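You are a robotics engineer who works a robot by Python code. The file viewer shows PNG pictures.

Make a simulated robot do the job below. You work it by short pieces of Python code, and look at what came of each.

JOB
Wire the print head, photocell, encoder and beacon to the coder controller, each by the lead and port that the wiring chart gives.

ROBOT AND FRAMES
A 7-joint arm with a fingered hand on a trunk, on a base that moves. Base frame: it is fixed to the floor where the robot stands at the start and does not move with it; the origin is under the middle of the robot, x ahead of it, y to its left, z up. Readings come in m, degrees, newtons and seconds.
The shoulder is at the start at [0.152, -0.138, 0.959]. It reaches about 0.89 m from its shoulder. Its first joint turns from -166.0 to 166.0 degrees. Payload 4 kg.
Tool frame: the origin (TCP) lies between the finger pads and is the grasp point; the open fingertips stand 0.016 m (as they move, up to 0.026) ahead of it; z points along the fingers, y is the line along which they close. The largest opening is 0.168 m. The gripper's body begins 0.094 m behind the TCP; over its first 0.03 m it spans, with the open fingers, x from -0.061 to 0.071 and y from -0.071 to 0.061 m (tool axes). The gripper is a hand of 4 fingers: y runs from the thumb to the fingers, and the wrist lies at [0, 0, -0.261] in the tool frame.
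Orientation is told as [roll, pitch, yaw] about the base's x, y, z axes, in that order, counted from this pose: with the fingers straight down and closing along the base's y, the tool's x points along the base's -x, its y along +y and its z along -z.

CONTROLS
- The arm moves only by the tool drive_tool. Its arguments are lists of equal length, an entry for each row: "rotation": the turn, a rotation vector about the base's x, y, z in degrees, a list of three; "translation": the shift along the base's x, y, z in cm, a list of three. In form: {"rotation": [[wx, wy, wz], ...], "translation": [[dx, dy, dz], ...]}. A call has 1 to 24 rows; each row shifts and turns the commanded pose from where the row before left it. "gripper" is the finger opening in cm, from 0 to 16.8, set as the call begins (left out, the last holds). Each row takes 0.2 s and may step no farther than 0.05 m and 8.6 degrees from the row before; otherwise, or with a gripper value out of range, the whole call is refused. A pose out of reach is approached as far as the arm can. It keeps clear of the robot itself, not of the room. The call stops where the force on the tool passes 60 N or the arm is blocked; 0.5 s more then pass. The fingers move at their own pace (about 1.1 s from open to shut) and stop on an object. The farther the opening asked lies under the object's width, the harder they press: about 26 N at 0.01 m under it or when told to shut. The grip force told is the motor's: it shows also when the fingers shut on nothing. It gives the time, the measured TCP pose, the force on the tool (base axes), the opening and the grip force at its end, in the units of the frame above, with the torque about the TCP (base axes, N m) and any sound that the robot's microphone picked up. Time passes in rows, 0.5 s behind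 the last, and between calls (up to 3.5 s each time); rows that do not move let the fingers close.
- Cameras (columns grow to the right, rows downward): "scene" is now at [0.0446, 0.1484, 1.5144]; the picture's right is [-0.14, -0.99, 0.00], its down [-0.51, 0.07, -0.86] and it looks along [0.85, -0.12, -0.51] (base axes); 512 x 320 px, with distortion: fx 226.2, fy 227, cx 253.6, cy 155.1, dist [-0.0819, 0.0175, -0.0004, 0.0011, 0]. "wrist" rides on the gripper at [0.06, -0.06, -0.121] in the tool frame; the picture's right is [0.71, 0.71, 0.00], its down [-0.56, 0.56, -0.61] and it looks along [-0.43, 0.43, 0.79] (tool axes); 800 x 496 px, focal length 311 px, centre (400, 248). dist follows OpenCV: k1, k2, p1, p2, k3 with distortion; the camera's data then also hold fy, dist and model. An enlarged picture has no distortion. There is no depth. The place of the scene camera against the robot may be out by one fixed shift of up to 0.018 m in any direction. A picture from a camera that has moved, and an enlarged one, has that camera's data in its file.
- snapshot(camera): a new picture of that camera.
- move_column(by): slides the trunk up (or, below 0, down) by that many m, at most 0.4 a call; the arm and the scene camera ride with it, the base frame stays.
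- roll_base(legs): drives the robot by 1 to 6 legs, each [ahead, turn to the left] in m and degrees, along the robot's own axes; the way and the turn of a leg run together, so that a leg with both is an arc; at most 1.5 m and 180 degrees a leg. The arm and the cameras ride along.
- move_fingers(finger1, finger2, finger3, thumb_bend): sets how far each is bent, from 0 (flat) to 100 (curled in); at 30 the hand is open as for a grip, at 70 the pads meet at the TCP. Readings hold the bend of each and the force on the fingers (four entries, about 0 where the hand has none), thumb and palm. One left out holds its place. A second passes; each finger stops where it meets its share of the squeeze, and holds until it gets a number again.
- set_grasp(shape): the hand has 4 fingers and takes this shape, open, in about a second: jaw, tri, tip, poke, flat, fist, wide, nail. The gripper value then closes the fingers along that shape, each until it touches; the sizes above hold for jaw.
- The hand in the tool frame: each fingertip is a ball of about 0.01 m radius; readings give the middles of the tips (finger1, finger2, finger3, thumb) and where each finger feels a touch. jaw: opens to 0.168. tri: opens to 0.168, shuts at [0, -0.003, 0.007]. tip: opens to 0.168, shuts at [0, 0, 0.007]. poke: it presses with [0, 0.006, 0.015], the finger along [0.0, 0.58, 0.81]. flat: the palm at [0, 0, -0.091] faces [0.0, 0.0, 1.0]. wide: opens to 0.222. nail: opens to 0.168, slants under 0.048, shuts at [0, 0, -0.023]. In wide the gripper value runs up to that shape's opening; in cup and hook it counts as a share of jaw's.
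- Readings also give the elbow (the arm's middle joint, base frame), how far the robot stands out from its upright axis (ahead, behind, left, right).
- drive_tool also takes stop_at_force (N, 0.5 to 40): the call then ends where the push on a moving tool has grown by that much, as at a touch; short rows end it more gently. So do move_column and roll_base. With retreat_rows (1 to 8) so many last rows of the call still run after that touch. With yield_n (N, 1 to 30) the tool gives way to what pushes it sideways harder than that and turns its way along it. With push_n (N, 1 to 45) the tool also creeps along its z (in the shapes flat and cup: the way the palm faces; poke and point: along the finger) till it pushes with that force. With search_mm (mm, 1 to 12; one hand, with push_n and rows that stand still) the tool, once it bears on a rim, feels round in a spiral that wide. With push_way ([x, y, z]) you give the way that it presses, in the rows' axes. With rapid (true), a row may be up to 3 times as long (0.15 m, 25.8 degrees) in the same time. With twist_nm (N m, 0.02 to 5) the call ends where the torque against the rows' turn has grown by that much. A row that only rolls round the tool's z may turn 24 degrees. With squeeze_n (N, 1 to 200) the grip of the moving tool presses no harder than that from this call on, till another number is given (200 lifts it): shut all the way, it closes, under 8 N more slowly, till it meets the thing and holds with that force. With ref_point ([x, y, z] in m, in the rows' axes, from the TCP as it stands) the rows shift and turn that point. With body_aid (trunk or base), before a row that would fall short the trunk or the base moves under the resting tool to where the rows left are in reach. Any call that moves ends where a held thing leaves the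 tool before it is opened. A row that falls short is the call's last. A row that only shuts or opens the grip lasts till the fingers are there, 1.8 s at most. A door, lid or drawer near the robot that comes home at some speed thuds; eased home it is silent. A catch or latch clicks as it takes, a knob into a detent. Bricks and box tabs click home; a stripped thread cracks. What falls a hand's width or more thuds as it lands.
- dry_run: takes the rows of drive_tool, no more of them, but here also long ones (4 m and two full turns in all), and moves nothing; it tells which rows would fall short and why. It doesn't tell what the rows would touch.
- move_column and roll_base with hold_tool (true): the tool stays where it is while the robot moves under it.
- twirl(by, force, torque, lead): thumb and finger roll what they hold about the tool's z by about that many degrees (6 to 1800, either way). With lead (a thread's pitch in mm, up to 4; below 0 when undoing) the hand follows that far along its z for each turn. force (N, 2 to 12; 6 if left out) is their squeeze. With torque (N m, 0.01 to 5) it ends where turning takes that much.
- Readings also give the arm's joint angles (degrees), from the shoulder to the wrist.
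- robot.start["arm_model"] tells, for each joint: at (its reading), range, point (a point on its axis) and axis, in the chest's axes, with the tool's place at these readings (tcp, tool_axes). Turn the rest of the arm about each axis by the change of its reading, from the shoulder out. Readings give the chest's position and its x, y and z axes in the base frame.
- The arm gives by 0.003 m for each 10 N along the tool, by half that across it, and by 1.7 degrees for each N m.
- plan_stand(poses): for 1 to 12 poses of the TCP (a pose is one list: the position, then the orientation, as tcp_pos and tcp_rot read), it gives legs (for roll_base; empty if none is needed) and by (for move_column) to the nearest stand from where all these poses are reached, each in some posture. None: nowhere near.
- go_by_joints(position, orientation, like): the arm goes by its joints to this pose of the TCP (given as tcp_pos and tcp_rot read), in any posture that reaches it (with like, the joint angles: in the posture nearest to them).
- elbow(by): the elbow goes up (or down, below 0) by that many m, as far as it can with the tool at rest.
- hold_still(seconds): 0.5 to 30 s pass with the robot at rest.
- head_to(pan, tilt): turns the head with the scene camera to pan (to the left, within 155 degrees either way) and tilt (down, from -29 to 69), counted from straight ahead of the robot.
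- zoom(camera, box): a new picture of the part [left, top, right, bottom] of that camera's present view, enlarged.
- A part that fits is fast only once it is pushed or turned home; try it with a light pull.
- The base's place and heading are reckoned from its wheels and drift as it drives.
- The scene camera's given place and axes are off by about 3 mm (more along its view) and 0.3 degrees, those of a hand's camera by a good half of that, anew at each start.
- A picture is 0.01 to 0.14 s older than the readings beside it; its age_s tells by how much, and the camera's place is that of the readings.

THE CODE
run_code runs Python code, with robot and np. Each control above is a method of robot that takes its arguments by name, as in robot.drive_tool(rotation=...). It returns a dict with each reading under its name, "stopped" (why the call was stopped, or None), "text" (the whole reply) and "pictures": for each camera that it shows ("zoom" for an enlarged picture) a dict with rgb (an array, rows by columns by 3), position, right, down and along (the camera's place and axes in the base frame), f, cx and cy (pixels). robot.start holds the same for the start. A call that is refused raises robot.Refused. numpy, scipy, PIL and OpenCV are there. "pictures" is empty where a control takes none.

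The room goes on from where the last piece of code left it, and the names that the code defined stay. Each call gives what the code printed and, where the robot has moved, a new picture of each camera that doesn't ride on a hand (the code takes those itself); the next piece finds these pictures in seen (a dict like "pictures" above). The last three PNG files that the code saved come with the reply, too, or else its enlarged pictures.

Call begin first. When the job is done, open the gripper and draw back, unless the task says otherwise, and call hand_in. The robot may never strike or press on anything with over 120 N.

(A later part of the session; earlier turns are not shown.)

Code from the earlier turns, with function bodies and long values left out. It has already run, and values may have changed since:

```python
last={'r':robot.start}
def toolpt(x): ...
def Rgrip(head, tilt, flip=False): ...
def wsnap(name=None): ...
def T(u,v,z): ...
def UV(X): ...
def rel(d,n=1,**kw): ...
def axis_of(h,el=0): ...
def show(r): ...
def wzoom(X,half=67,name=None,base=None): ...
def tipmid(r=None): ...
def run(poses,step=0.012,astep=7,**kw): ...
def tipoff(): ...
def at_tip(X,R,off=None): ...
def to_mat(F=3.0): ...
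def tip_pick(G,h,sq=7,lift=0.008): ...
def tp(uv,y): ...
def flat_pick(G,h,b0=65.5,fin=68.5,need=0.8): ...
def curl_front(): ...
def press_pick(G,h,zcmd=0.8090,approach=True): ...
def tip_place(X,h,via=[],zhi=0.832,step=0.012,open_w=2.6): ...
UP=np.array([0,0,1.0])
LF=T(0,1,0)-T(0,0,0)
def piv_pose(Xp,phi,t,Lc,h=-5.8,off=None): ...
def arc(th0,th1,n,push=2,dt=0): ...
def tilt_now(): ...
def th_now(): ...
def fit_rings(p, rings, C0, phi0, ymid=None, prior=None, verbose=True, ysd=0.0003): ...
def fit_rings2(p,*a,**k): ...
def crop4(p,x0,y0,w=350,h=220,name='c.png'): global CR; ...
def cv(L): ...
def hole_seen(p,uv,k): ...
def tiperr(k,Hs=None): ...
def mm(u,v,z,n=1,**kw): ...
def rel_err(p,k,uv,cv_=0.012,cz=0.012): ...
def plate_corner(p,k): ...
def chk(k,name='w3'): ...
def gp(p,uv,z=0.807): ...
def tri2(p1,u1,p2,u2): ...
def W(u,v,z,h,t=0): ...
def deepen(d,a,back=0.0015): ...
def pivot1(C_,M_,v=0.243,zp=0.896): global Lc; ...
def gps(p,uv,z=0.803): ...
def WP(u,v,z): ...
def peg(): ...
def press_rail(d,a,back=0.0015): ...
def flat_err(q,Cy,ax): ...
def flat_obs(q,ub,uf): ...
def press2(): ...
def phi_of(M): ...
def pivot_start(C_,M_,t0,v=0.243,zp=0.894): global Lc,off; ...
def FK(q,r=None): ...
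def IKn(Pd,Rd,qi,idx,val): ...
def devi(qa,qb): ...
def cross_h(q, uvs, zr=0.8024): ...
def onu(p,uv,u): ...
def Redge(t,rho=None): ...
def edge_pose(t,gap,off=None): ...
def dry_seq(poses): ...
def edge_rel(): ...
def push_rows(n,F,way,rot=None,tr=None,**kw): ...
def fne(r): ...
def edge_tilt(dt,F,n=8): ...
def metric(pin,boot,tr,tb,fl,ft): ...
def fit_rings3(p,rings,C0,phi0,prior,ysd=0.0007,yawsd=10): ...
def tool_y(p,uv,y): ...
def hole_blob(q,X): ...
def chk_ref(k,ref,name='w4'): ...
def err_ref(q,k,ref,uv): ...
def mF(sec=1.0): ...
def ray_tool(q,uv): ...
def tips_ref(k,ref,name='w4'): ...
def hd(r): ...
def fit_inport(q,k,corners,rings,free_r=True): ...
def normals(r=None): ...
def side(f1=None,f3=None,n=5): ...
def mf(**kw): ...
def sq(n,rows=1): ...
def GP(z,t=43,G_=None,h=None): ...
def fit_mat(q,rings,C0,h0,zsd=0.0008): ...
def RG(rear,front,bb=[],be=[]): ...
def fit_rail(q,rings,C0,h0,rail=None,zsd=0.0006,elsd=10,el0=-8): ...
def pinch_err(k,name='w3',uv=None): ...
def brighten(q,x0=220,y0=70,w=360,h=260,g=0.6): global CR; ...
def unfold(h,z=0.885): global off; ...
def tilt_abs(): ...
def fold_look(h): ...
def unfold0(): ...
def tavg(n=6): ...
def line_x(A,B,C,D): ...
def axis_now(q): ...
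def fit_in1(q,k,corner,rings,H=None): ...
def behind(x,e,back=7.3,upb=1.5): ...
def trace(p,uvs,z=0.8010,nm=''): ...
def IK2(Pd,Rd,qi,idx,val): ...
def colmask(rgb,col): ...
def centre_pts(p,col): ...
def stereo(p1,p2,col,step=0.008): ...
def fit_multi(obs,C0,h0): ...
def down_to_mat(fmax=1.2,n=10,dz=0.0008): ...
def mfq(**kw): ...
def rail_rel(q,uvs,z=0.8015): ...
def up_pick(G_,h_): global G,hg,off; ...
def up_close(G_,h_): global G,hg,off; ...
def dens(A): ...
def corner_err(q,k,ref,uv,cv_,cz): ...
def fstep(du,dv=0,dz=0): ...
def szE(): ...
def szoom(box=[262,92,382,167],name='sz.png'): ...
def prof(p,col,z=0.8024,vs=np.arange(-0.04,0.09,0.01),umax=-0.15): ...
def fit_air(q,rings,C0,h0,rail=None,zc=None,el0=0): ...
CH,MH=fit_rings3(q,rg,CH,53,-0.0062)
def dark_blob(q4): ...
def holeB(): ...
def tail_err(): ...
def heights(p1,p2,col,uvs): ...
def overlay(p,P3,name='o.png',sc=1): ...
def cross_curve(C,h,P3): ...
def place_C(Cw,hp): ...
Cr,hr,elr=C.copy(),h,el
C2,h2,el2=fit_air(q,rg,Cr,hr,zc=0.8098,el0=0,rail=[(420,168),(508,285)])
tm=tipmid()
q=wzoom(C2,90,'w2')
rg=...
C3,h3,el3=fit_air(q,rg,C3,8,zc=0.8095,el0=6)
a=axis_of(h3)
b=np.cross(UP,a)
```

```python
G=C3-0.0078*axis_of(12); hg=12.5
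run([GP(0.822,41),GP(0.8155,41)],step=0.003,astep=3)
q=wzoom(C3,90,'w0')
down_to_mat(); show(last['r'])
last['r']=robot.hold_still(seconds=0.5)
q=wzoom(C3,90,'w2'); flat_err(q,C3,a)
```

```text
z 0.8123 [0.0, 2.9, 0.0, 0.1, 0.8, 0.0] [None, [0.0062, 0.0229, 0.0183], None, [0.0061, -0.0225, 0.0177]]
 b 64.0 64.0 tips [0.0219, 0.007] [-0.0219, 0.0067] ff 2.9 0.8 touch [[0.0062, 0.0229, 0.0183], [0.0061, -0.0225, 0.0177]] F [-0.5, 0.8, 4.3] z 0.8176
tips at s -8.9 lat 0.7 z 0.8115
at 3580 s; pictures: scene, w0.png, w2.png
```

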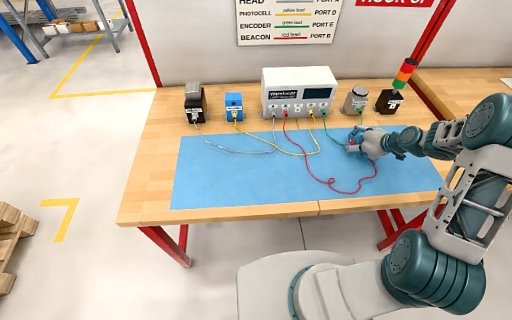

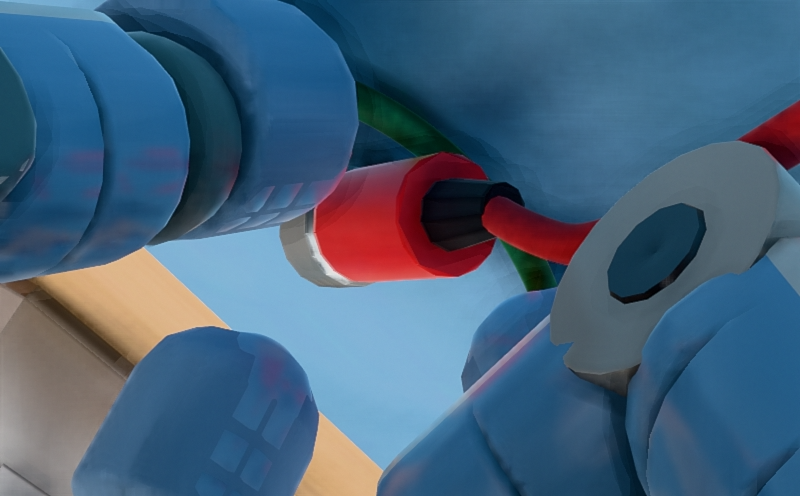

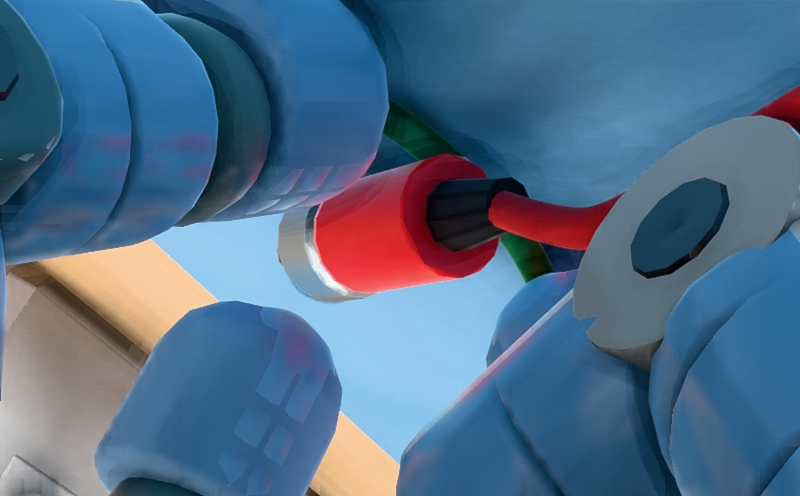

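```python
for i in range(8):
    r=robot.drive_tool(rotation=[[0,0,0]]*2,translation=[[0,0,0.04],[0,0,0]]); last['r']=r; ff=r['finger forces']; print(ff,r['tcp_pos'][2])
    if max(ff[1],ff[4])<0.3: break
mfq(finger2=66,thumb_bend=66.3)
sq(2)
for b3 in (62.5,64,65):
    r=robot.move_fingers(finger3=b3); last['r']=r; print(r['bend'],r['fingertips'][2],r['finger forces'],r.get('touch'))
    if r['finger forces'][2]>0.5: break
last['r']=robot.hold_still(seconds=0.5)
q=wzoom(tipmid(),80,'w2')
```

```text
[0.0, 0.0, 0.0, 0.1, 1.9, 0.0] 0.8177
[0.0, 0.0, 0.1, 0.1, 0.5, 0.0] 0.817
[0.0, 0.0, 0.1, 0.1, 0.1, 0.1] 0.8178
 b 66.0 66.0 tips [0.0183, 0.0066] [-0.0178, 0.0058] ff 0.1 0.0 touch [] F [0.8, 0.0, 0.1] z 0.8179
[100.0, 66.0, 61.0, 66.0] [-0.0292, -0.0005, 0.006] [0.0, 0.0, 0.1, 0.0, 0.0, 0.0] None
[100.0, 66.0, 62.0, 66.0] [-0.0268, 0.0005, 0.0058] [0.0, 0.0, 0.0, 0.0, 0.1, 0.0] None
[100.0, 66.0, 63.0, 66.0] [-0.0243, 0.0002, 0.0057] [0.0, 0.0, 0.1, 0.0, 0.0, 0.0] None
at 3586 s; pictures: scene, w2.png
```

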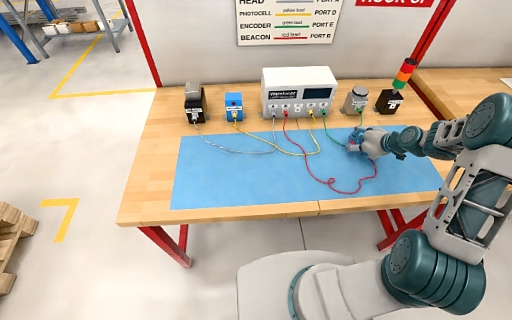

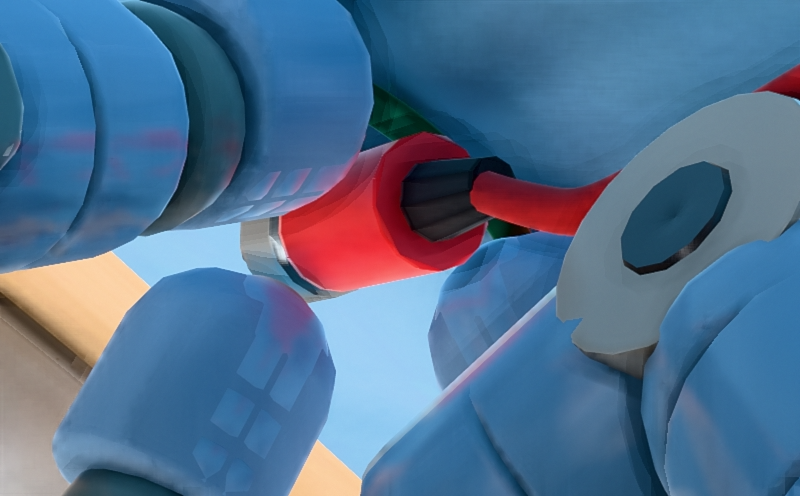

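```python
for i in range(3):
    r=robot.move_fingers(finger3=66.3); last['r']=r; print(r['bend'],r['fingertips'][2],r['finger forces'],r.get('touch'))
    q=wzoom(tipmid(),80,'w%d'%i)
    if r['finger forces'][2]>0.4: break
```

```text
[100.0, 66.0, 64.0, 66.0] [-0.0216, 0.0005, 0.0059] [0.1, 0.1, 0.2, 0.1, 0.1, 0.0] None
[100.0, 66.0, 64.0, 66.0] [-0.0216, 0.0005, 0.0059] [0.0, 0.0, 0.3, 0.0, 0.0, 0.0] None
[100.0, 66.0, 64.0, 66.0] [-0.021, 0.0004, 0.0071] [0.0, 0.0, 0.4, 0.0, 0.0, 0.1] [None, None, [-0.0152, -0.0003, 0.0125], None]
at 3589 s; pictures: scene, w0.png, w1.png, w2.png
```

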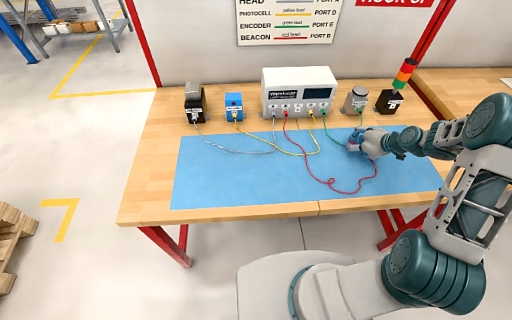

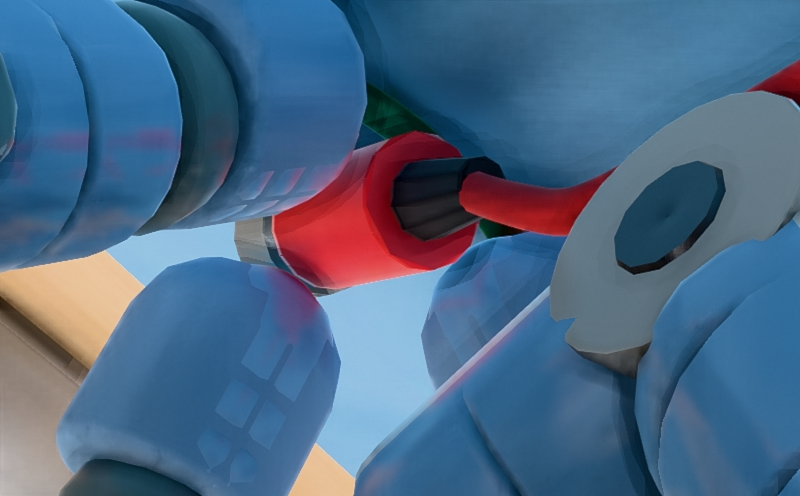

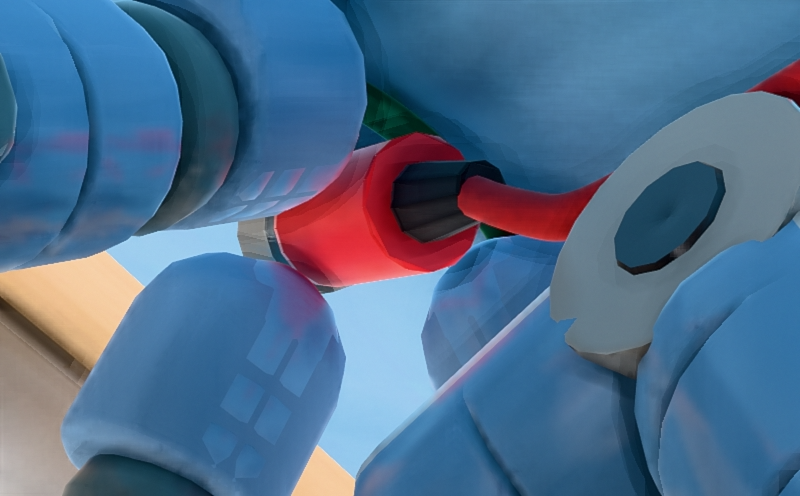

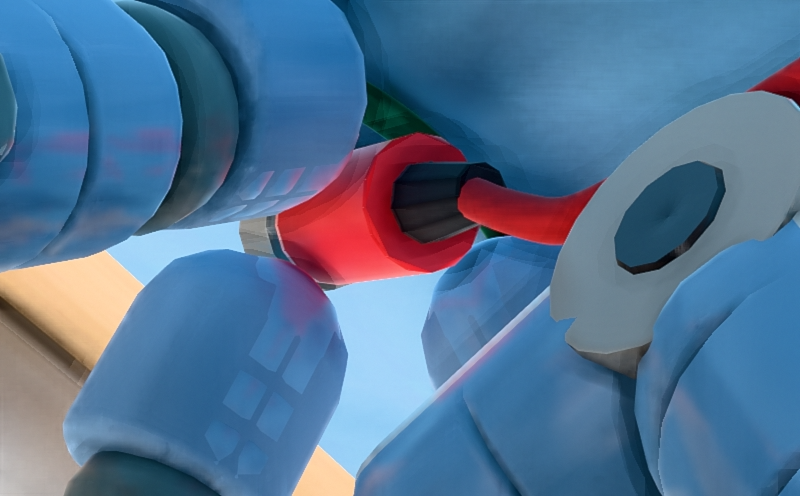

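```python
rg=RG([(417,133),(390,141),(370,165),(363,195),(370,230),(392,260),(422,273),(452,265),(474,243),(466,160),(445,140)],[(275,217),(280,245),(293,262)],[(430,162),(408,164),(394,183),(392,208),(402,230),(424,243)],[(466,165),(459,185),(487,163),(500,172),(505,186)])
Cn,Mn=fit_rings3(q,rg,CH,45,-0.008); print((np.array([0,0,0.007])-Cn)@Mn)
C4,h4,el4=fit_air(q,rg,C3,10,zc=0.8098,el0=0)
a=axis_of(h4); b=np.cross(UP,a)
for zr in (0.8018,0.803):
  print([np.round([(gp(q,uv,zr)-C4)@a*1e3,(gp(q,uv,zr)-C4)@b*1e3],1).tolist() for uv in [(375,108),(405,125),(492,232)]])
```

```text
rms 0.8 [0.5 0.7 0.1 0.1] C [-0.0036  0.0007  0.0135] pitch 41.6 yaw 0.9 pinch s -7.8 off 2.9 pin [-0.0237  0.0011  0.0315]
[-0.00701464 -0.00058744  0.00253132]
rms 1.1 [ 0.7352 -0.3318  0.8098] head 13.1 el -0.7 tips s -7.9 lat -0.4 up 3.0
[[-2.4, -6.8], [-3.9, -3.6], [1.8, 14.4]]
[[-4.8, -7.7], [-6.3, -4.5], [-0.6, 13.1]]
at 3589 s; pictures: none, as the robot has not moved
```

```python
sq(5)
for i in range(3):
    r=robot.move_fingers(finger3=67); last['r']=r; print(r['bend'],r['fingertips'][2],r['finger forces'],r.get('touch'),r['tcp_pos'][2])
    q=wzoom(tipmid(),80,'w%d'%i)
    if r['finger forces'][2]>0.9: break
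```

```text
[100.0, 66.0, 65.0, 66.0] [-0.0191, 0.0001, 0.0074] [0.0, 0.0, 0.8, 0.0, 0.1, 0.0] [None, None, [-0.0137, -0.0004, 0.0143], None] 0.8177
[100.0, 66.0, 67.0, 66.0] [-0.0166, -0.0002, 0.0072] [0.0, 0.0, 1.9, 0.0, 0.0, 0.0] [None, None, [-0.011, -0.0005, 0.0132], None] 0.8181
at 3592 s; pictures: scene, w0.png, w1.png
```

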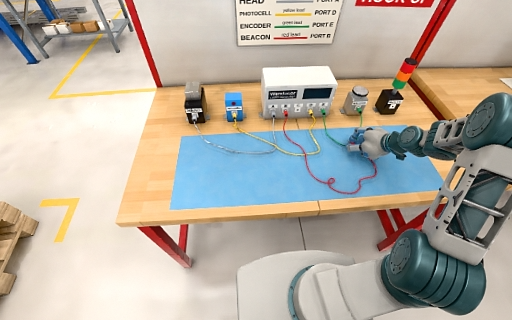

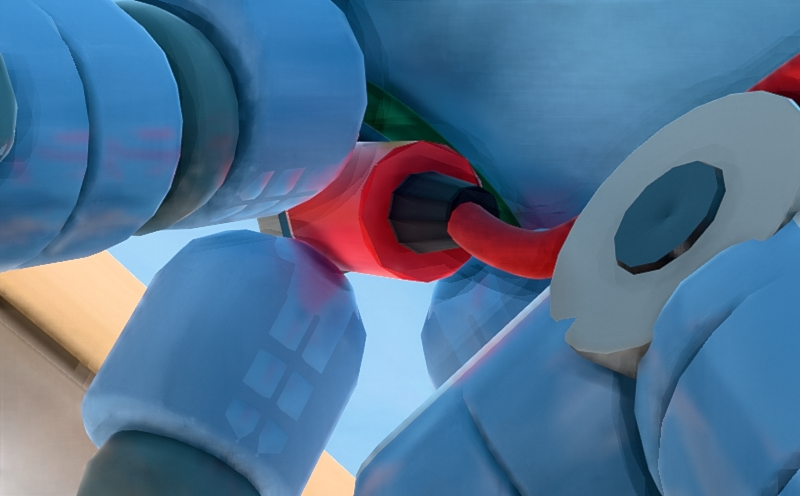

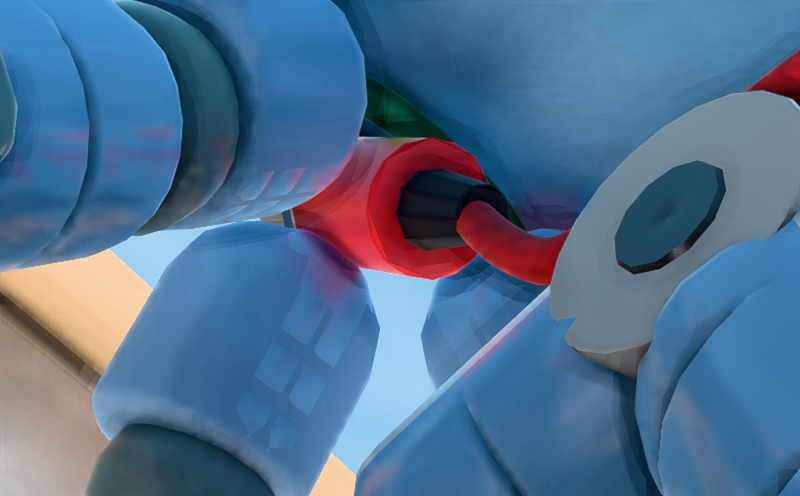

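```python
rg=RG([(430,138),(403,145),(380,165),(368,195),(368,228),(385,260),(415,277),(447,277),(470,262),(484,172),(475,157),(455,143)],[(291,211),(296,227)],[(437,168),(413,171),(399,190),(396,215),(406,238),(428,250)],[(474,185),(460,200),(458,220),(492,184),(504,195)])
Cn,Mn=fit_rings3(q,rg,Cn,52,-0.007); print((np.array([0,0,0.007])-Cn)@Mn)
```

```text
rms 0.8 [ 0.3  0.6 -0.   0.5] C [-0.0015  0.0004  0.0125] pitch 50.9 yaw -0.5 pinch s -6.0 off 2.6 pin [-0.0185  0.0002  0.0334]
[-0.00517944 -0.00047707  0.00230126]
at 3592 s; pictures: none, as the robot has not moved
```

```python
r=robot.move_fingers(finger3=66); last['r']=r
for i in range(3):
    r=robot.drive_tool(rotation=[[0,0,0]]*2,translation=[[0,0,-0.04],[0,0,0]]); last['r']=r; ff=r['finger forces']; print(ff,r['tcp_pos'][2])
    if max(ff[1],ff[4])>0.15: break
sq(7); mfq(finger2=72,thumb_bend=68.3); mfq(finger2=72); print(last['r']['finger forces'])
q=wzoom(tipmid(),80,'w1')
```

```text
[0.0, 0.0, 1.5, 0.1, 0.1, 0.1] 0.8186
[0.0, 0.0, 1.4, 0.0, 0.1, 0.1] 0.8187
[0.0, 0.0, 1.8, 0.0, 0.0, 0.0] 0.8182
 b 67.0 68.0 tips [0.0159, 0.0074] [-0.0116, 0.0057] ff 0.9 0.0 touch [[0.0055, 0.0158, 0.0175], [-0.0105, 0.0001, 0.0146]] F [0.4, 1.3, 1.8] z 0.817
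 b 72.0 68.0 tips [0.0055, 0.0034] [-0.0133, 0.0062] ff 0.1 0.0 touch [[-0.008, 0.0007, 0.0107]] F [-0.1, 0.1, 1.8] z 0.8171
[0.0, 0.1, 1.3, 0.0, 0.0, 0.1]
at 3599 s; pictures: scene, w1.png
```

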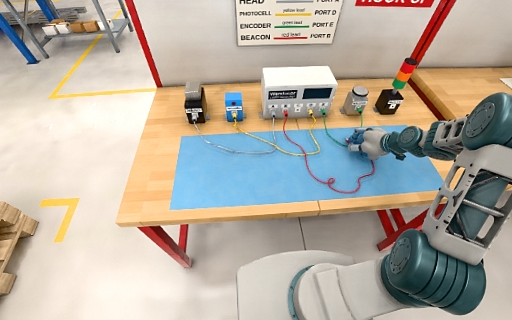

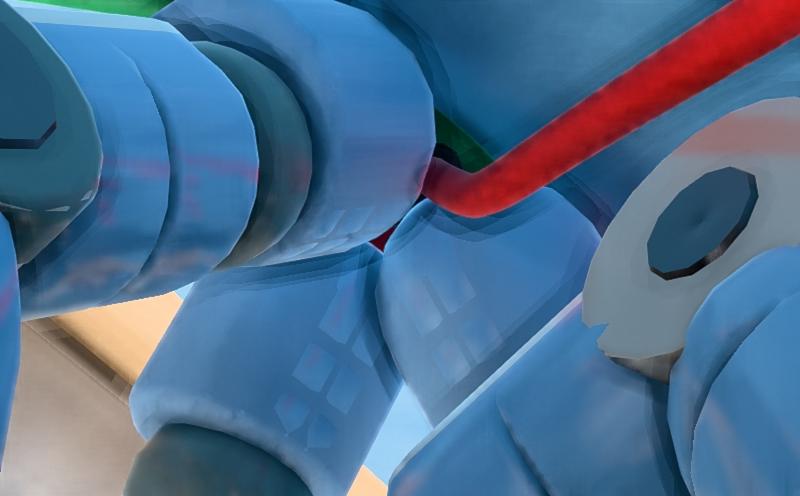

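```python
sq(200); r=robot.move_fingers(finger2=62,thumb_bend=62,finger3=58); last['r']=r
rel([0,0,0.03],4); off=np.array([0,0,0.007]); u0=UV(toolpt(off))
run([W(-0.18,u0[1],0.87,12,25),W(-0.19,u0[1],0.885,12,0)],step=0.012,astep=5)
mf(finger2=58,thumb_bend=58); side(f3=10); unfold0()
run([W(-0.185,-0.197,0.85,12,0)],step=0.012)
last['r']=robot.hold_still(seconds=0.5); w=wsnap('w'); q=wzoom(T(-0.155,-0.195,0.807),110,'w2'); sz=szoom([290,102,450,202])
```

```text
t 3602.0 pos [0.7242, -0.3342, 0.8461] rot [-0.1, -40.8, 12.2] F [0.1, 0.7, 0.1] M [0.0, 0.0, -0.01] w 0.0536 gf 0.0 stop None
[100.0, 57.0, 57.0, 57.0] [-0.0001, 0.0373, 0.0063] [-0.0002, -0.0379, 0.0056] [0.1, 0.1, 0.0, 0.1, 0.1, 0.0] None F [0.2, 0.2, -0.8]
[100.0, 57.0, 10.0, 57.0] [[-0.0234, 0.0002, -0.0527], [-0.0001, 0.0373, 0.0063], [-0.1192, -0.0004, -0.0092], [-0.0002, -0.0379, 0.0056]] [0.0, 0.1, 0.1, 0.0, 0.1, 0.0] None
[100.0, 57.0, 10.0, 57.0] [-0.0001, 0.0373, 0.0063] [-0.0002, -0.0379, 0.0056] [0.1, 0.0, 0.0, 0.0, 0.0, 0.0] None F [0.2, 0.5, -0.3]
[10.0, 57.0, 10.0, 57.0] [[0.1189, 0.0001, -0.009], [-0.0001, 0.0373, 0.0063], [-0.1192, -0.0004, -0.0092], [-0.0002, -0.0379, 0.0056]] [0.0, 0.0, 0.1, 0.0, 0.1, 0.1] None
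[5.0, 66.0, 6.0, 65.0] [0.0, -0.2, 12.1] [62.4, -44.7, 26.3, 92.1, -0.4, 61.5, -124.1]
at 3622 s; pictures: scene, w.png, w2.png, sz.png
```

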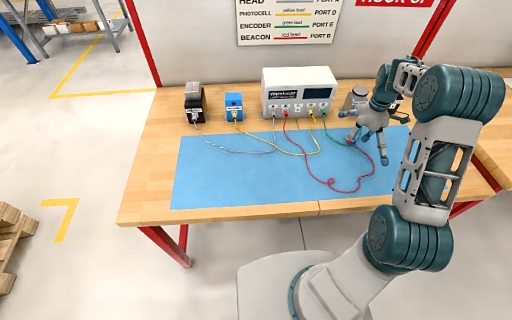

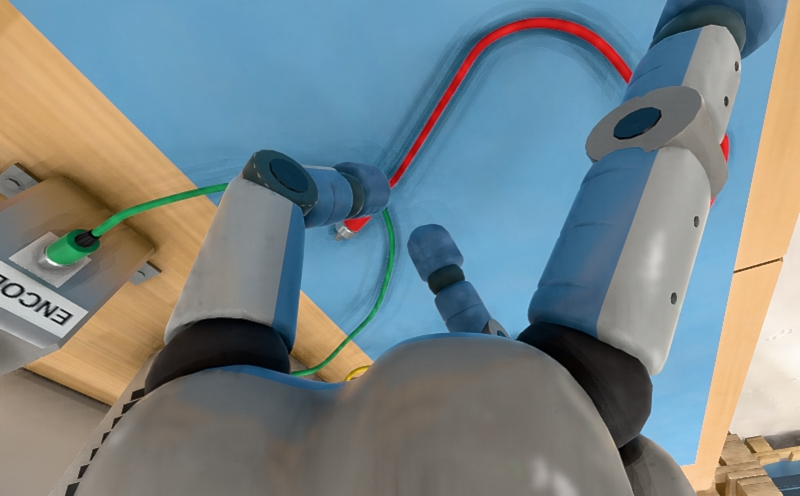

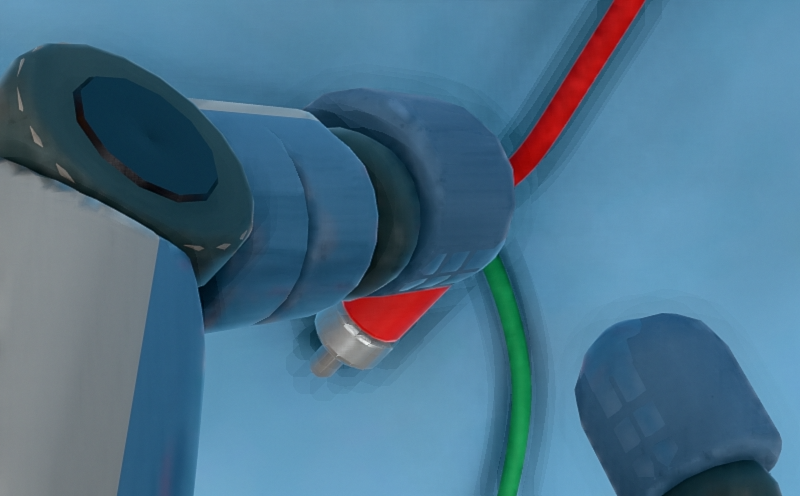

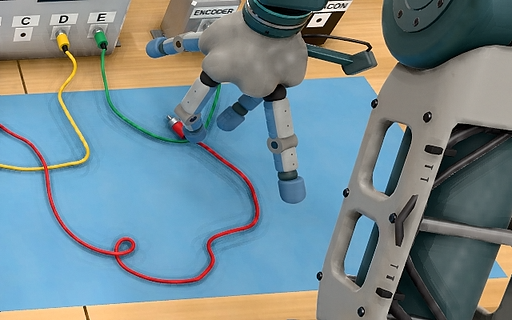

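```python
r=robot.drive_tool(rotation=[[0,0,0]]*2,translation=[[0,0,0]]*2,gripper=2.0,squeeze_n=4); last['r']=r; off=tipoff()
run([W(-0.160,-0.212,0.842,14,0)],step=0.008)
last['r']=robot.hold_still(seconds=0.5); q=wzoom(T(-0.147,-0.188,0.807),80,'w2'); w=wsnap('w')
```

```text
at 3625 s; pictures: scene, w2.png, w.png
```

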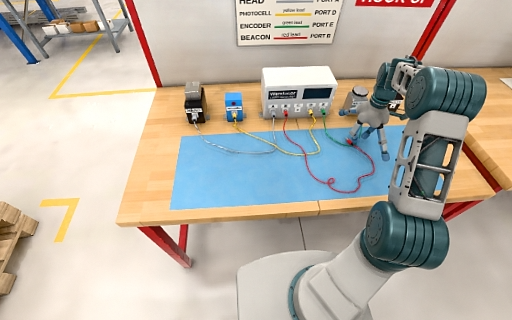

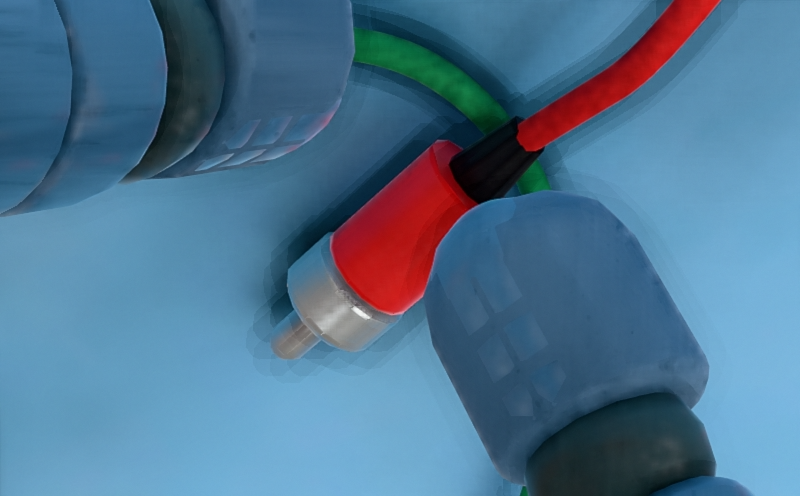

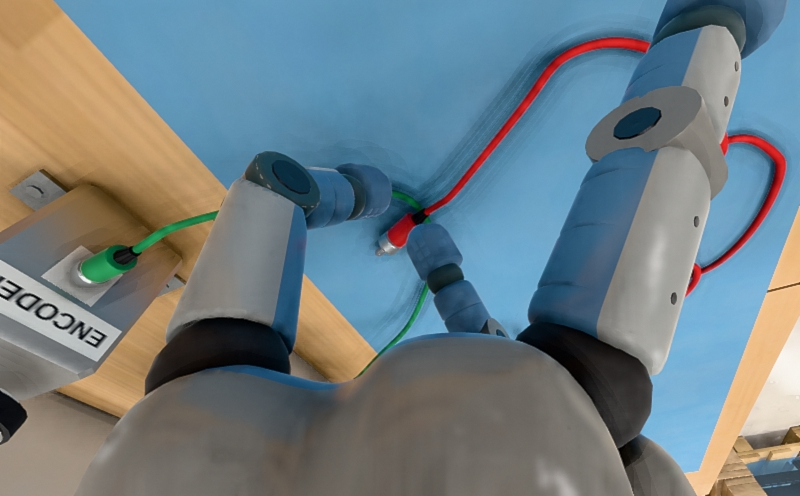

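```python
rg=RG([(438,141),(432,155),(441,180),(460,203),(455,145)],[(331,238),(341,275),(368,303),(398,315)],[(449,163),(458,186),(479,203)],[(517,117),(542,152)])
C,h=fit_mat(q,rg,T(-0.147,-0.188,0.807),16); print(UV(C))
a=axis_of(h); b=np.cross(UP,a)
print([np.round([(gp(q,uv,0.8025)-C)@a*1e3,(gp(q,uv,0.8025)-C)@b*1e3],1).tolist() for uv in [(360,45),(420,68),(485,110),(533,180)]],[np.round([(gp(w,uv,0.804)-C)@a*1e3,(gp(w,uv,0.804)-C)@b*1e3],1).tolist() for uv in [(425,290),(410,322)]])
```

```text
rms 2.5 [ 0.7484 -0.3288  0.8058] head 16.5 el -0.3
tips at s -19.5 lat -22.7 z 0.8386
[-0.14860014 -0.18456383  0.80575771]
[[-13.6, -22.3], [-16.2, -14.8], [-17.3, -4.8], [-14.1, 7.1]] [[31.1, 50.3], [66.8, 68.5]]
at 3625 s; pictures: none, as the robot has not moved
```

```python
G=C+0.002*a
ok=tip_pick(G,h,4); print(ok,last['r']['finger forces'])
q=wzoom(tipmid(),80,'w2')
```

```text
t 3626.5 pos [0.7523, -0.3287, 0.824] rot [0.3, 0.1, 16.4] F [-0.3, 0.2, -0.3] M [-0.03, 0.02, 0.01] w 0.0202 gf 0.0 stop None
t 3628.5 pos [0.7524, -0.329, 0.8172] rot [0.3, 0.0, 16.4] F [-0.2, 0.0, 0.7] M [0.02, 0.0, -0.02] w 0.0207 gf 0.0 stop stopped in row 7: the force on the tool changed by as much as was asked; the commanded pose now lies on the row's line, as far along as the tool got
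tips [ 0.7521 -0.3289  0.8109] err [ 1.5 -1.1]
 b 68.0 68.0 tips [0.0139, 0.0066] [-0.0146, 0.0069] ff 6.3 4.9 touch [[-0.0003, 0.0088, 0.0115], [0.0005, -0.0085, 0.0102]] F [-0.1, 0.0, 4.0] z 0.8176
[ 0.75249624 -0.32954139  0.81084882]
t 3631.3 pos [0.7536, -0.3285, 0.8253] rot [0.2, 0.0, 16.4] F [-0.3, 0.0, 0.8] M [-0.01, 0.01, -0.01] w 0.007 gf 3.6 stop None
 b 68.0 68.0 tips [0.0139, 0.0066] [-0.0146, 0.0069] ff 3.7 3.5 touch [[-0.0006, 0.0075, 0.0105], [-0.0006, -0.007, 0.0107]] F [-0.3, 0.0, 0.8] z 0.8253
True [0.0, 3.7, 0.0, 0.0, 3.5, 0.1]
at 3631 s; pictures: scene, w2.png
```

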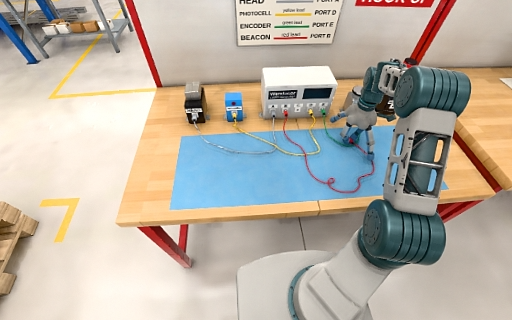

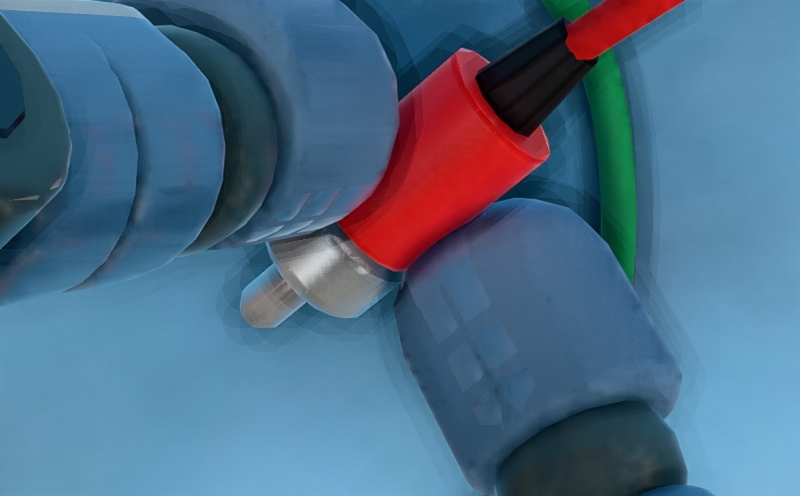

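```python
rg=RG([(460,50),(457,70),(472,105),(503,140),(537,163),(549,155),(543,128),(478,55)],[(339,222),(360,249),(395,270)],[(476,77),(492,108),(527,137)],[(563,18),(596,64)])
C,h,el=fit_air(q,rg,tipmid()-UP*0.004,16)
P0,R0_=q['tcp']; CT=R0_.T@(C-P0); AT=R0_.T@axis_of(h,el); hand=np.degrees(np.arctan2(-R0_[1,0],-R0_[0,0])); hoff=h-hand; print(hand,hoff)
def place_C(Cw,hp,t=0):
    R=Rgrip(hp-hoff,t); return (np.array(Cw)-R@CT,R)
run([place_C(T(-0.148,-0.186,0.826),14),place_C(T(-0.143,-0.197,0.828),10)],step=0.005,astep=4); show(last['r'])
last['r']=robot.hold_still(seconds=0.5); q=wzoom(T(-0.166,-0.198,0.802),120,'w1')
def rail_fit(q):
    A=centre_pts(q,'g'); X=np.array([UV(gp(q,uv,0.8025)) for uv in A]); X=X[(X[:,0]<-0.14)&(X[:,1]>-0.225)&(X[:,1]<-0.17)]
    print('v seen',np.unique((X[:,1]/0.004).round())*4)
    pc=np.polyfit(X[:,1],X[:,0],2)
    for v in np.arange(-0.18,-0.221,-0.005): print(round(v,3),round(np.polyval(pc,v),4),'%.0f'%(np.degrees(np.arctan2(1,np.polyval(np.polyder(pc),v)))-5.8),end=' | ')
    return pc,np.array([T(np.polyval(pc,v),v,0.8025) for v in np.linspace(-0.225,-0.17,120)])
pc,GRw=rail_fit(q); overlay(q,GRw,'o2.png')
```

```text
rms 2.8 [ 0.7488 -0.3304  0.8145] head -0.4 el 31.0 tips s 6.2 lat 1.2 up 0.8
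16.500297654546678 -16.900137581936388
 b 68.0 68.0 tips [0.0139, 0.0066] [-0.0146, 0.0069] ff 3.7 3.6 touch [[-0.0006, 0.0065, 0.0106], [-0.0009, -0.0069, 0.0098]] F [0.2, -0.2, 0.2] z 0.8392
v seen [-216. -212. -208. -204. -200. -196. -192. -188. -184. -180. -176. -172.]
-0.18 -0.1672 68 | -0.185 -0.168 82 | -0.19 -0.1675 97 | -0.195 -0.1658 110 | -0.2 -0.1627 120 | -0.205 -0.1584 129 | -0.21 -0.1528 135 | -0.215 -0.146 141 | -0.22 -0.1378 145 |
at 3634 s; pictures: scene, w1.png, o2.png
```

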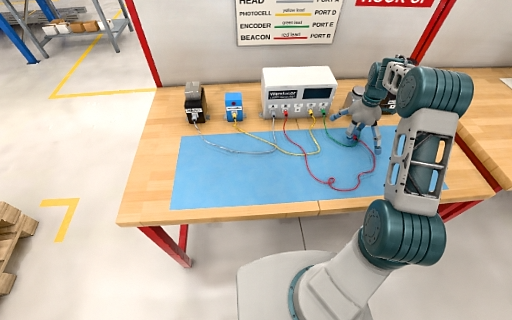

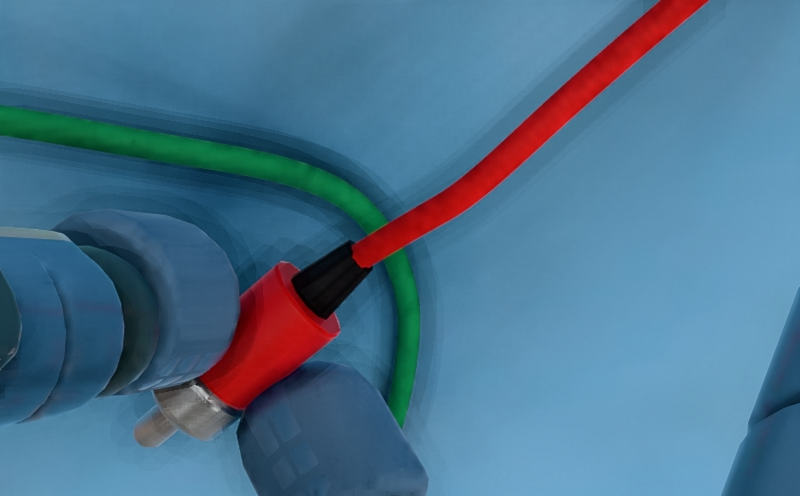

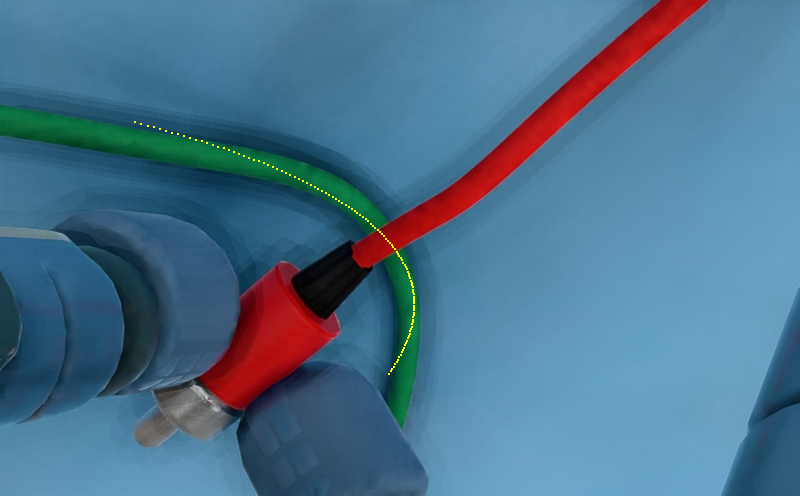

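```python
tm=tipmid(); off=tipoff(); Ru=Rgrip(13,0)
run([(at_tip(tm+LF*0.004,Ru,off),Ru)],step=0.005,astep=4); show(last['r'])
last['r']=robot.hold_still(seconds=0.5); q=wzoom(tipmid()-axis_of(13)*0.004,70,'w1')
```

```text
b 68.0 68.0 tips [0.0139, 0.0066] [-0.0146, 0.0069] ff 3.7 3.6 touch [[0.0001, 0.0074, 0.0095], [-0.0015, -0.0072, 0.0104]] F [-0.1, 0.0, -0.1] z 0.838
at 3635 s; pictures: scene, w1.png
```

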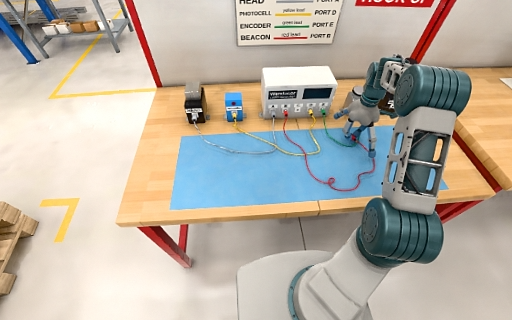

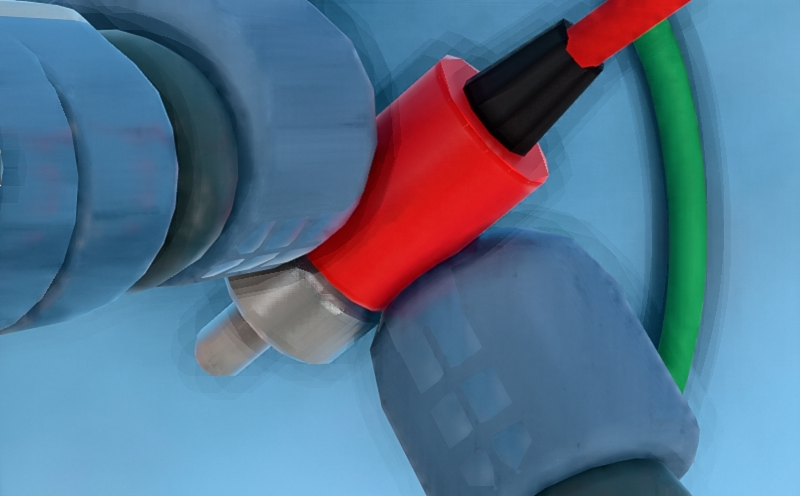

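```python
rg=RG([(446,56),(440,75),(455,115),(490,155),(530,182),(548,176),(538,143),(465,60)],[(306,257),(330,283),(355,303),(378,311)],[(464,85),(480,120),(505,147),(524,156)],[(564,19),(603,68)])+[(0.0255,0.0026,[(196,345),(203,368),(228,376)])]
C,h,el=fit_air(q,rg,tipmid()-UP*0.004-axis_of(13)*0.003,13,zc=tipmid()[2]-0.005)
P0,R0_=q['tcp']; CT=R0_.T@(C-P0); AT=R0_.T@axis_of(h,el); hand=np.degrees(np.arctan2(-R0_[1,0],-R0_[0,0])); hoff=h-hand; print(hand,hoff)
```

```text
rms 4.0 [ 0.7531 -0.3374  0.8251] head 11.9 el 1.9 tips s 4.5 lat -1.0 up 5.8
12.934873101210675 -1.0767321800265535
at 3635 s; pictures: none, as the robot has not moved
```

```python
qq=wzoom(T(-0.166,-0.195,0.802),120)
A=centre_pts(qq,'g'); X=np.array([UV(gp(qq,uv,0.8025)) for uv in A]); X=X[(X[:,0]<-0.14)&(X[:,1]>-0.215)&(X[:,1]<-0.168)]
pc=np.polyfit(X[:,1]+0.19,X[:,0],4); GRw=np.array([T(np.polyval(pc,v+0.19),v,0.8025) for v in np.linspace(-0.215,-0.168,120)]); overlay(qq,GRw,'o1.png')
for v in np.arange(-0.175,-0.211,-0.005): print(round(v,3),round(np.polyval(pc,v+0.19),4),'%.0f'%(np.degrees(np.arctan2(1,np.polyval(np.polyder(pc),v+0.19)))-5.8),end=' | ')
vv=np.linspace(-0.2,-0.18,41); hs=np.degrees(np.arctan2(1,np.polyval(np.polyder(pc),vv+0.19)))-5.8; v0=vv[np.argmin(np.abs(hs-101))]; Xr=T(np.polyval(pc,v0+0.19),v0,0.8025); print('\n',UV(Xr))
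a=axis_of(11); Cg=Xr+0.000*a
run([place_C(np.r_[(Cg-0.035*a)[:2],0.822],11),place_C(np.r_[Cg[:2],0.820],11,-5),place_C(np.r_[Cg[:2],0.8145],11,-5)],step=0.005,astep=3); show(last['r']); print(last['r']['finger forces'])
last['r']=robot.hold_still(seconds=0.5); q=wzoom(tipmid(),110,'w1'); overlay(q,GRw,'o2.png')
P1,R1=q['tcp']; cross_curve(P1+R1@CT,11,GRw); print(P1+R1@CT)
```

```text
-0.175 -0.1653 73 | -0.18 -0.166 80 | -0.185 -0.1662 85 | -0.19 -0.1659 91 | -0.195 -0.165 98 | -0.2 -0.1632 110 | -0.205 -0.16 123 | -0.21 -0.1548 137 | 
 [-0.16454601 -0.1965      0.8025    ]
 b 68.0 68.0 tips [0.0139, 0.0066] [-0.0146, 0.0069] ff 3.5 3.5 touch [[0.0, 0.0074, 0.0102], [-0.001, -0.0065, 0.0101]] F [-0.3, 0.4, -0.7] z 0.8265
[0.1, 3.5, 0.1, 0.0, 3.5, 0.1]
crosses at s 2.8 angle 84 z 0.8025
[ 0.72813345 -0.33600101  0.81473158]
at 3641 s; pictures: scene, o1.png, w1.png, o2.png
```

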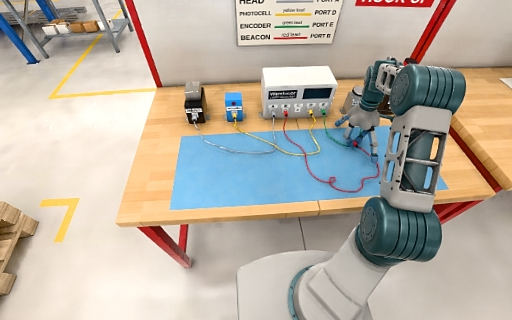

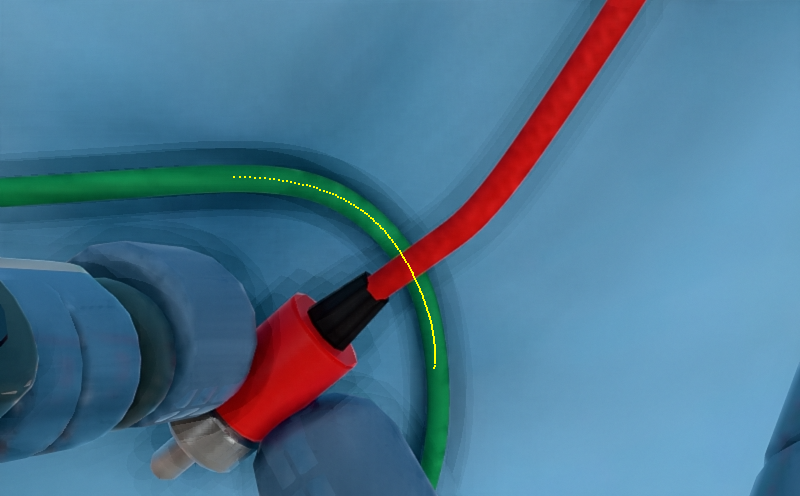

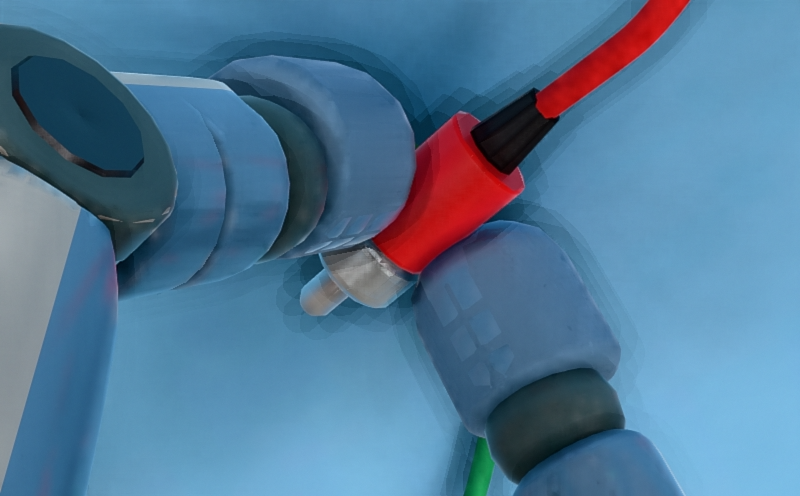

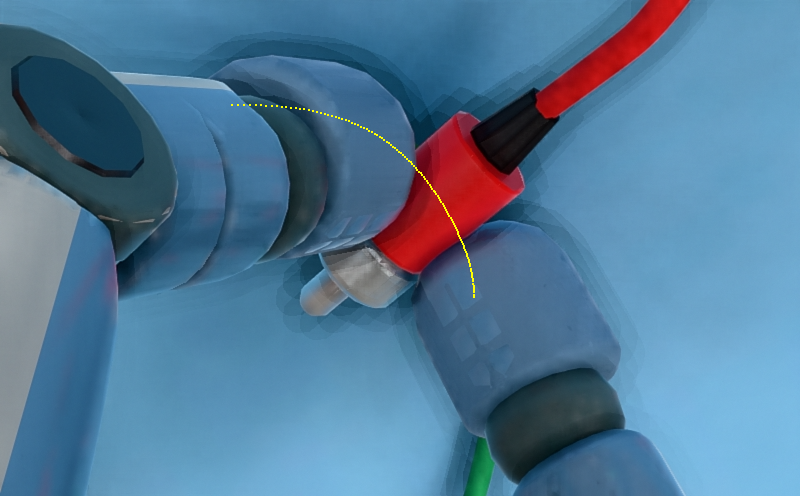

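```python
r=robot.drive_tool(rotation=[[0,0,0]]*3,translation=[(a*0.35).tolist(),[0,0,0],[0,0,0]]); last['r']=r
rel([0,0,-0.005],7,stop_at_force=0.8); show(last['r']); print(tipmid(),last['r']['finger forces'])
q=wzoom(tipmid(),110,'w0'); P1,R1=q['tcp']; cross_curve(P1+R1@CT,11,GRw); print(P1+R1@CT)
```

```text
t 3643.1 pos [0.7384, -0.337, 0.8222] rot [-0.1, 5.3, 12.0] F [-0.2, 1.1, 1.0] M [0.01, 0.01, -0.01] w 0.007 gf 3.4 stop None
 b 68.0 68.0 tips [0.0139, 0.0066] [-0.0146, 0.0069] ff 3.6 3.6 touch [[0.0002, 0.0072, 0.0097], [-0.0007, -0.0063, 0.0105]] F [-0.2, 1.1, 1.0] z 0.8222
[ 0.737768   -0.3375042   0.81548871] [0.0, 3.6, 0.0, 0.0, 3.6, 0.0]
crosses at s -2.2 angle 89 z 0.8025
[ 0.73330342 -0.33778432  0.80991168]
at 3643 s; pictures: scene, w0.png
```

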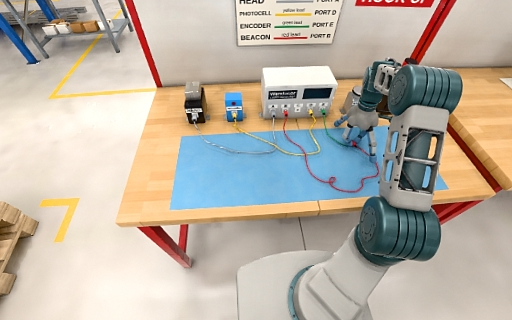

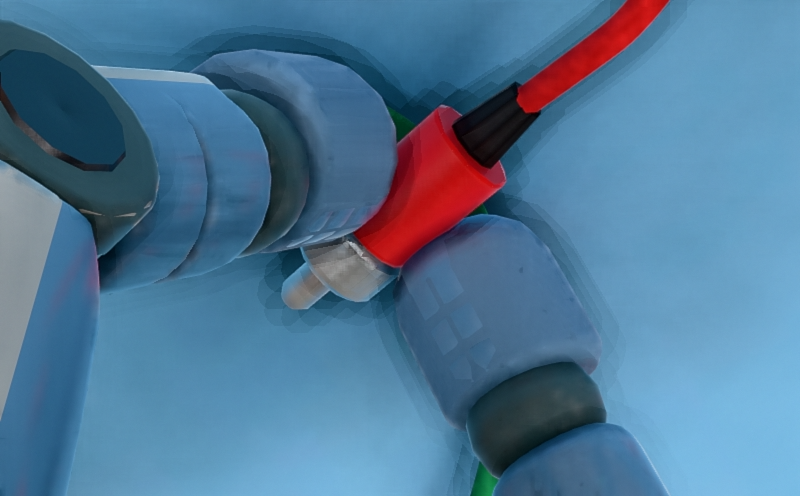

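```python
r=robot.drive_tool(rotation=[[0,0,0]]*4,translation=[[0,0,0]]*4,squeeze_n=1); last['r']=r; show(r)
sq(200); mfq(finger2=67,thumb_bend=67.5); last['r']=robot.hold_still(seconds=0.7)
mfq(finger2=66,thumb_bend=66.3); mfq(finger2=62,thumb_bend=62)
rel([0,0,0.004],2); last['r']=robot.hold_still(seconds=0.5)
q=wzoom(tipmid()-a*0.004,90,'w1')
```

```text
b 68.0 68.0 tips [0.0139, 0.0066] [-0.0146, 0.0069] ff 2.1 2.3 touch [[-0.0002, 0.0077, 0.0097], [-0.0009, -0.0066, 0.0095]] F [0.0, -0.2, 0.4] z 0.822
 b 67.0 67.0 tips [0.0162, 0.0072] [-0.0144, 0.0056] ff 0.0 0.2 touch [] F [-0.7, -0.4, -0.4] z 0.822
 b 66.0 66.0 tips [0.0184, 0.0071] [-0.0176, 0.0069] ff 0.0 0.0 touch [] F [0.2, 0.7, -0.5] z 0.822
 b 62.0 62.0 tips [0.0261, 0.0062] [-0.0255, 0.0068] ff 0.1 0.0 touch [] F [-0.7, 0.8, 0.3] z 0.822
t 3649.9 pos [0.7378, -0.3363, 0.8269] rot [-0.1, 5.3, 12.0] F [-1.0, 0.0, -0.2] M [0.02, 0.03, -0.01] w 0.103 gf 0.1 stop None
at 3650 s; pictures: scene, w1.png
```

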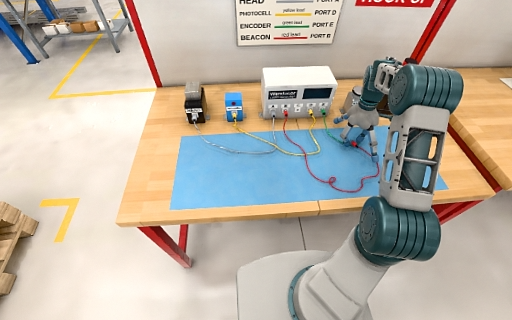

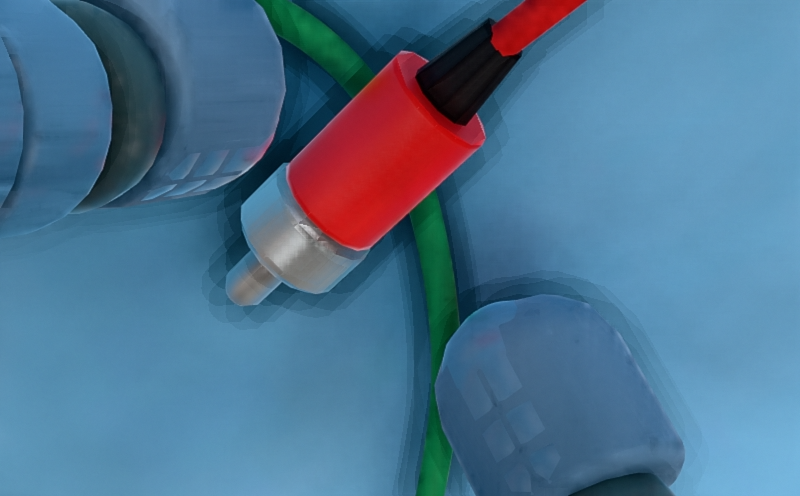

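```python
rg=RG([(402,53),(398,72),(412,104),(440,131),(472,148),(484,140),(478,116),(418,56)],[(287,170),(298,208),(328,238),(363,250)],[(416,76),(432,105),(463,125)],[(490,19),(521,55)])+[(0.0255,0.0026,[(226,280),(230,299),(252,305)])]
C,h,el=fit_air(q,rg,T(-0.162,-0.197,0.81),11,zc=0.8098,el0=-5,rail=[(352,72),(428,215)]); print(UV(C))
a=axis_of(h); b=np.cross(UP,a)
print([np.round([(gp(q,uv,0.8025)-C)@a*1e3,(gp(q,uv,0.8025)-C)@b*1e3],1).tolist() for uv in [(275,12),(320,42),(355,75),(428,215),(440,270),(444,330),(434,470)]])
```

```text
rms 2.6 [ 0.732  -0.3401  0.81  ] head 14.5 el -5.1 tips s 5.0 lat 2.4 up 11.4
rail crosses at s -0.7 angle 68, axis z there 0.8100
[-0.16383953 -0.19734801  0.80998073]
[[-3.2, -18.8], [-3.9, -12.5], [-3.5, -6.7], [4.4, 12.9], [9.2, 19.7], [15.6, 26.7], [33.8, 42.3]]
at 3650 s; pictures: none, as the robot has not moved
```

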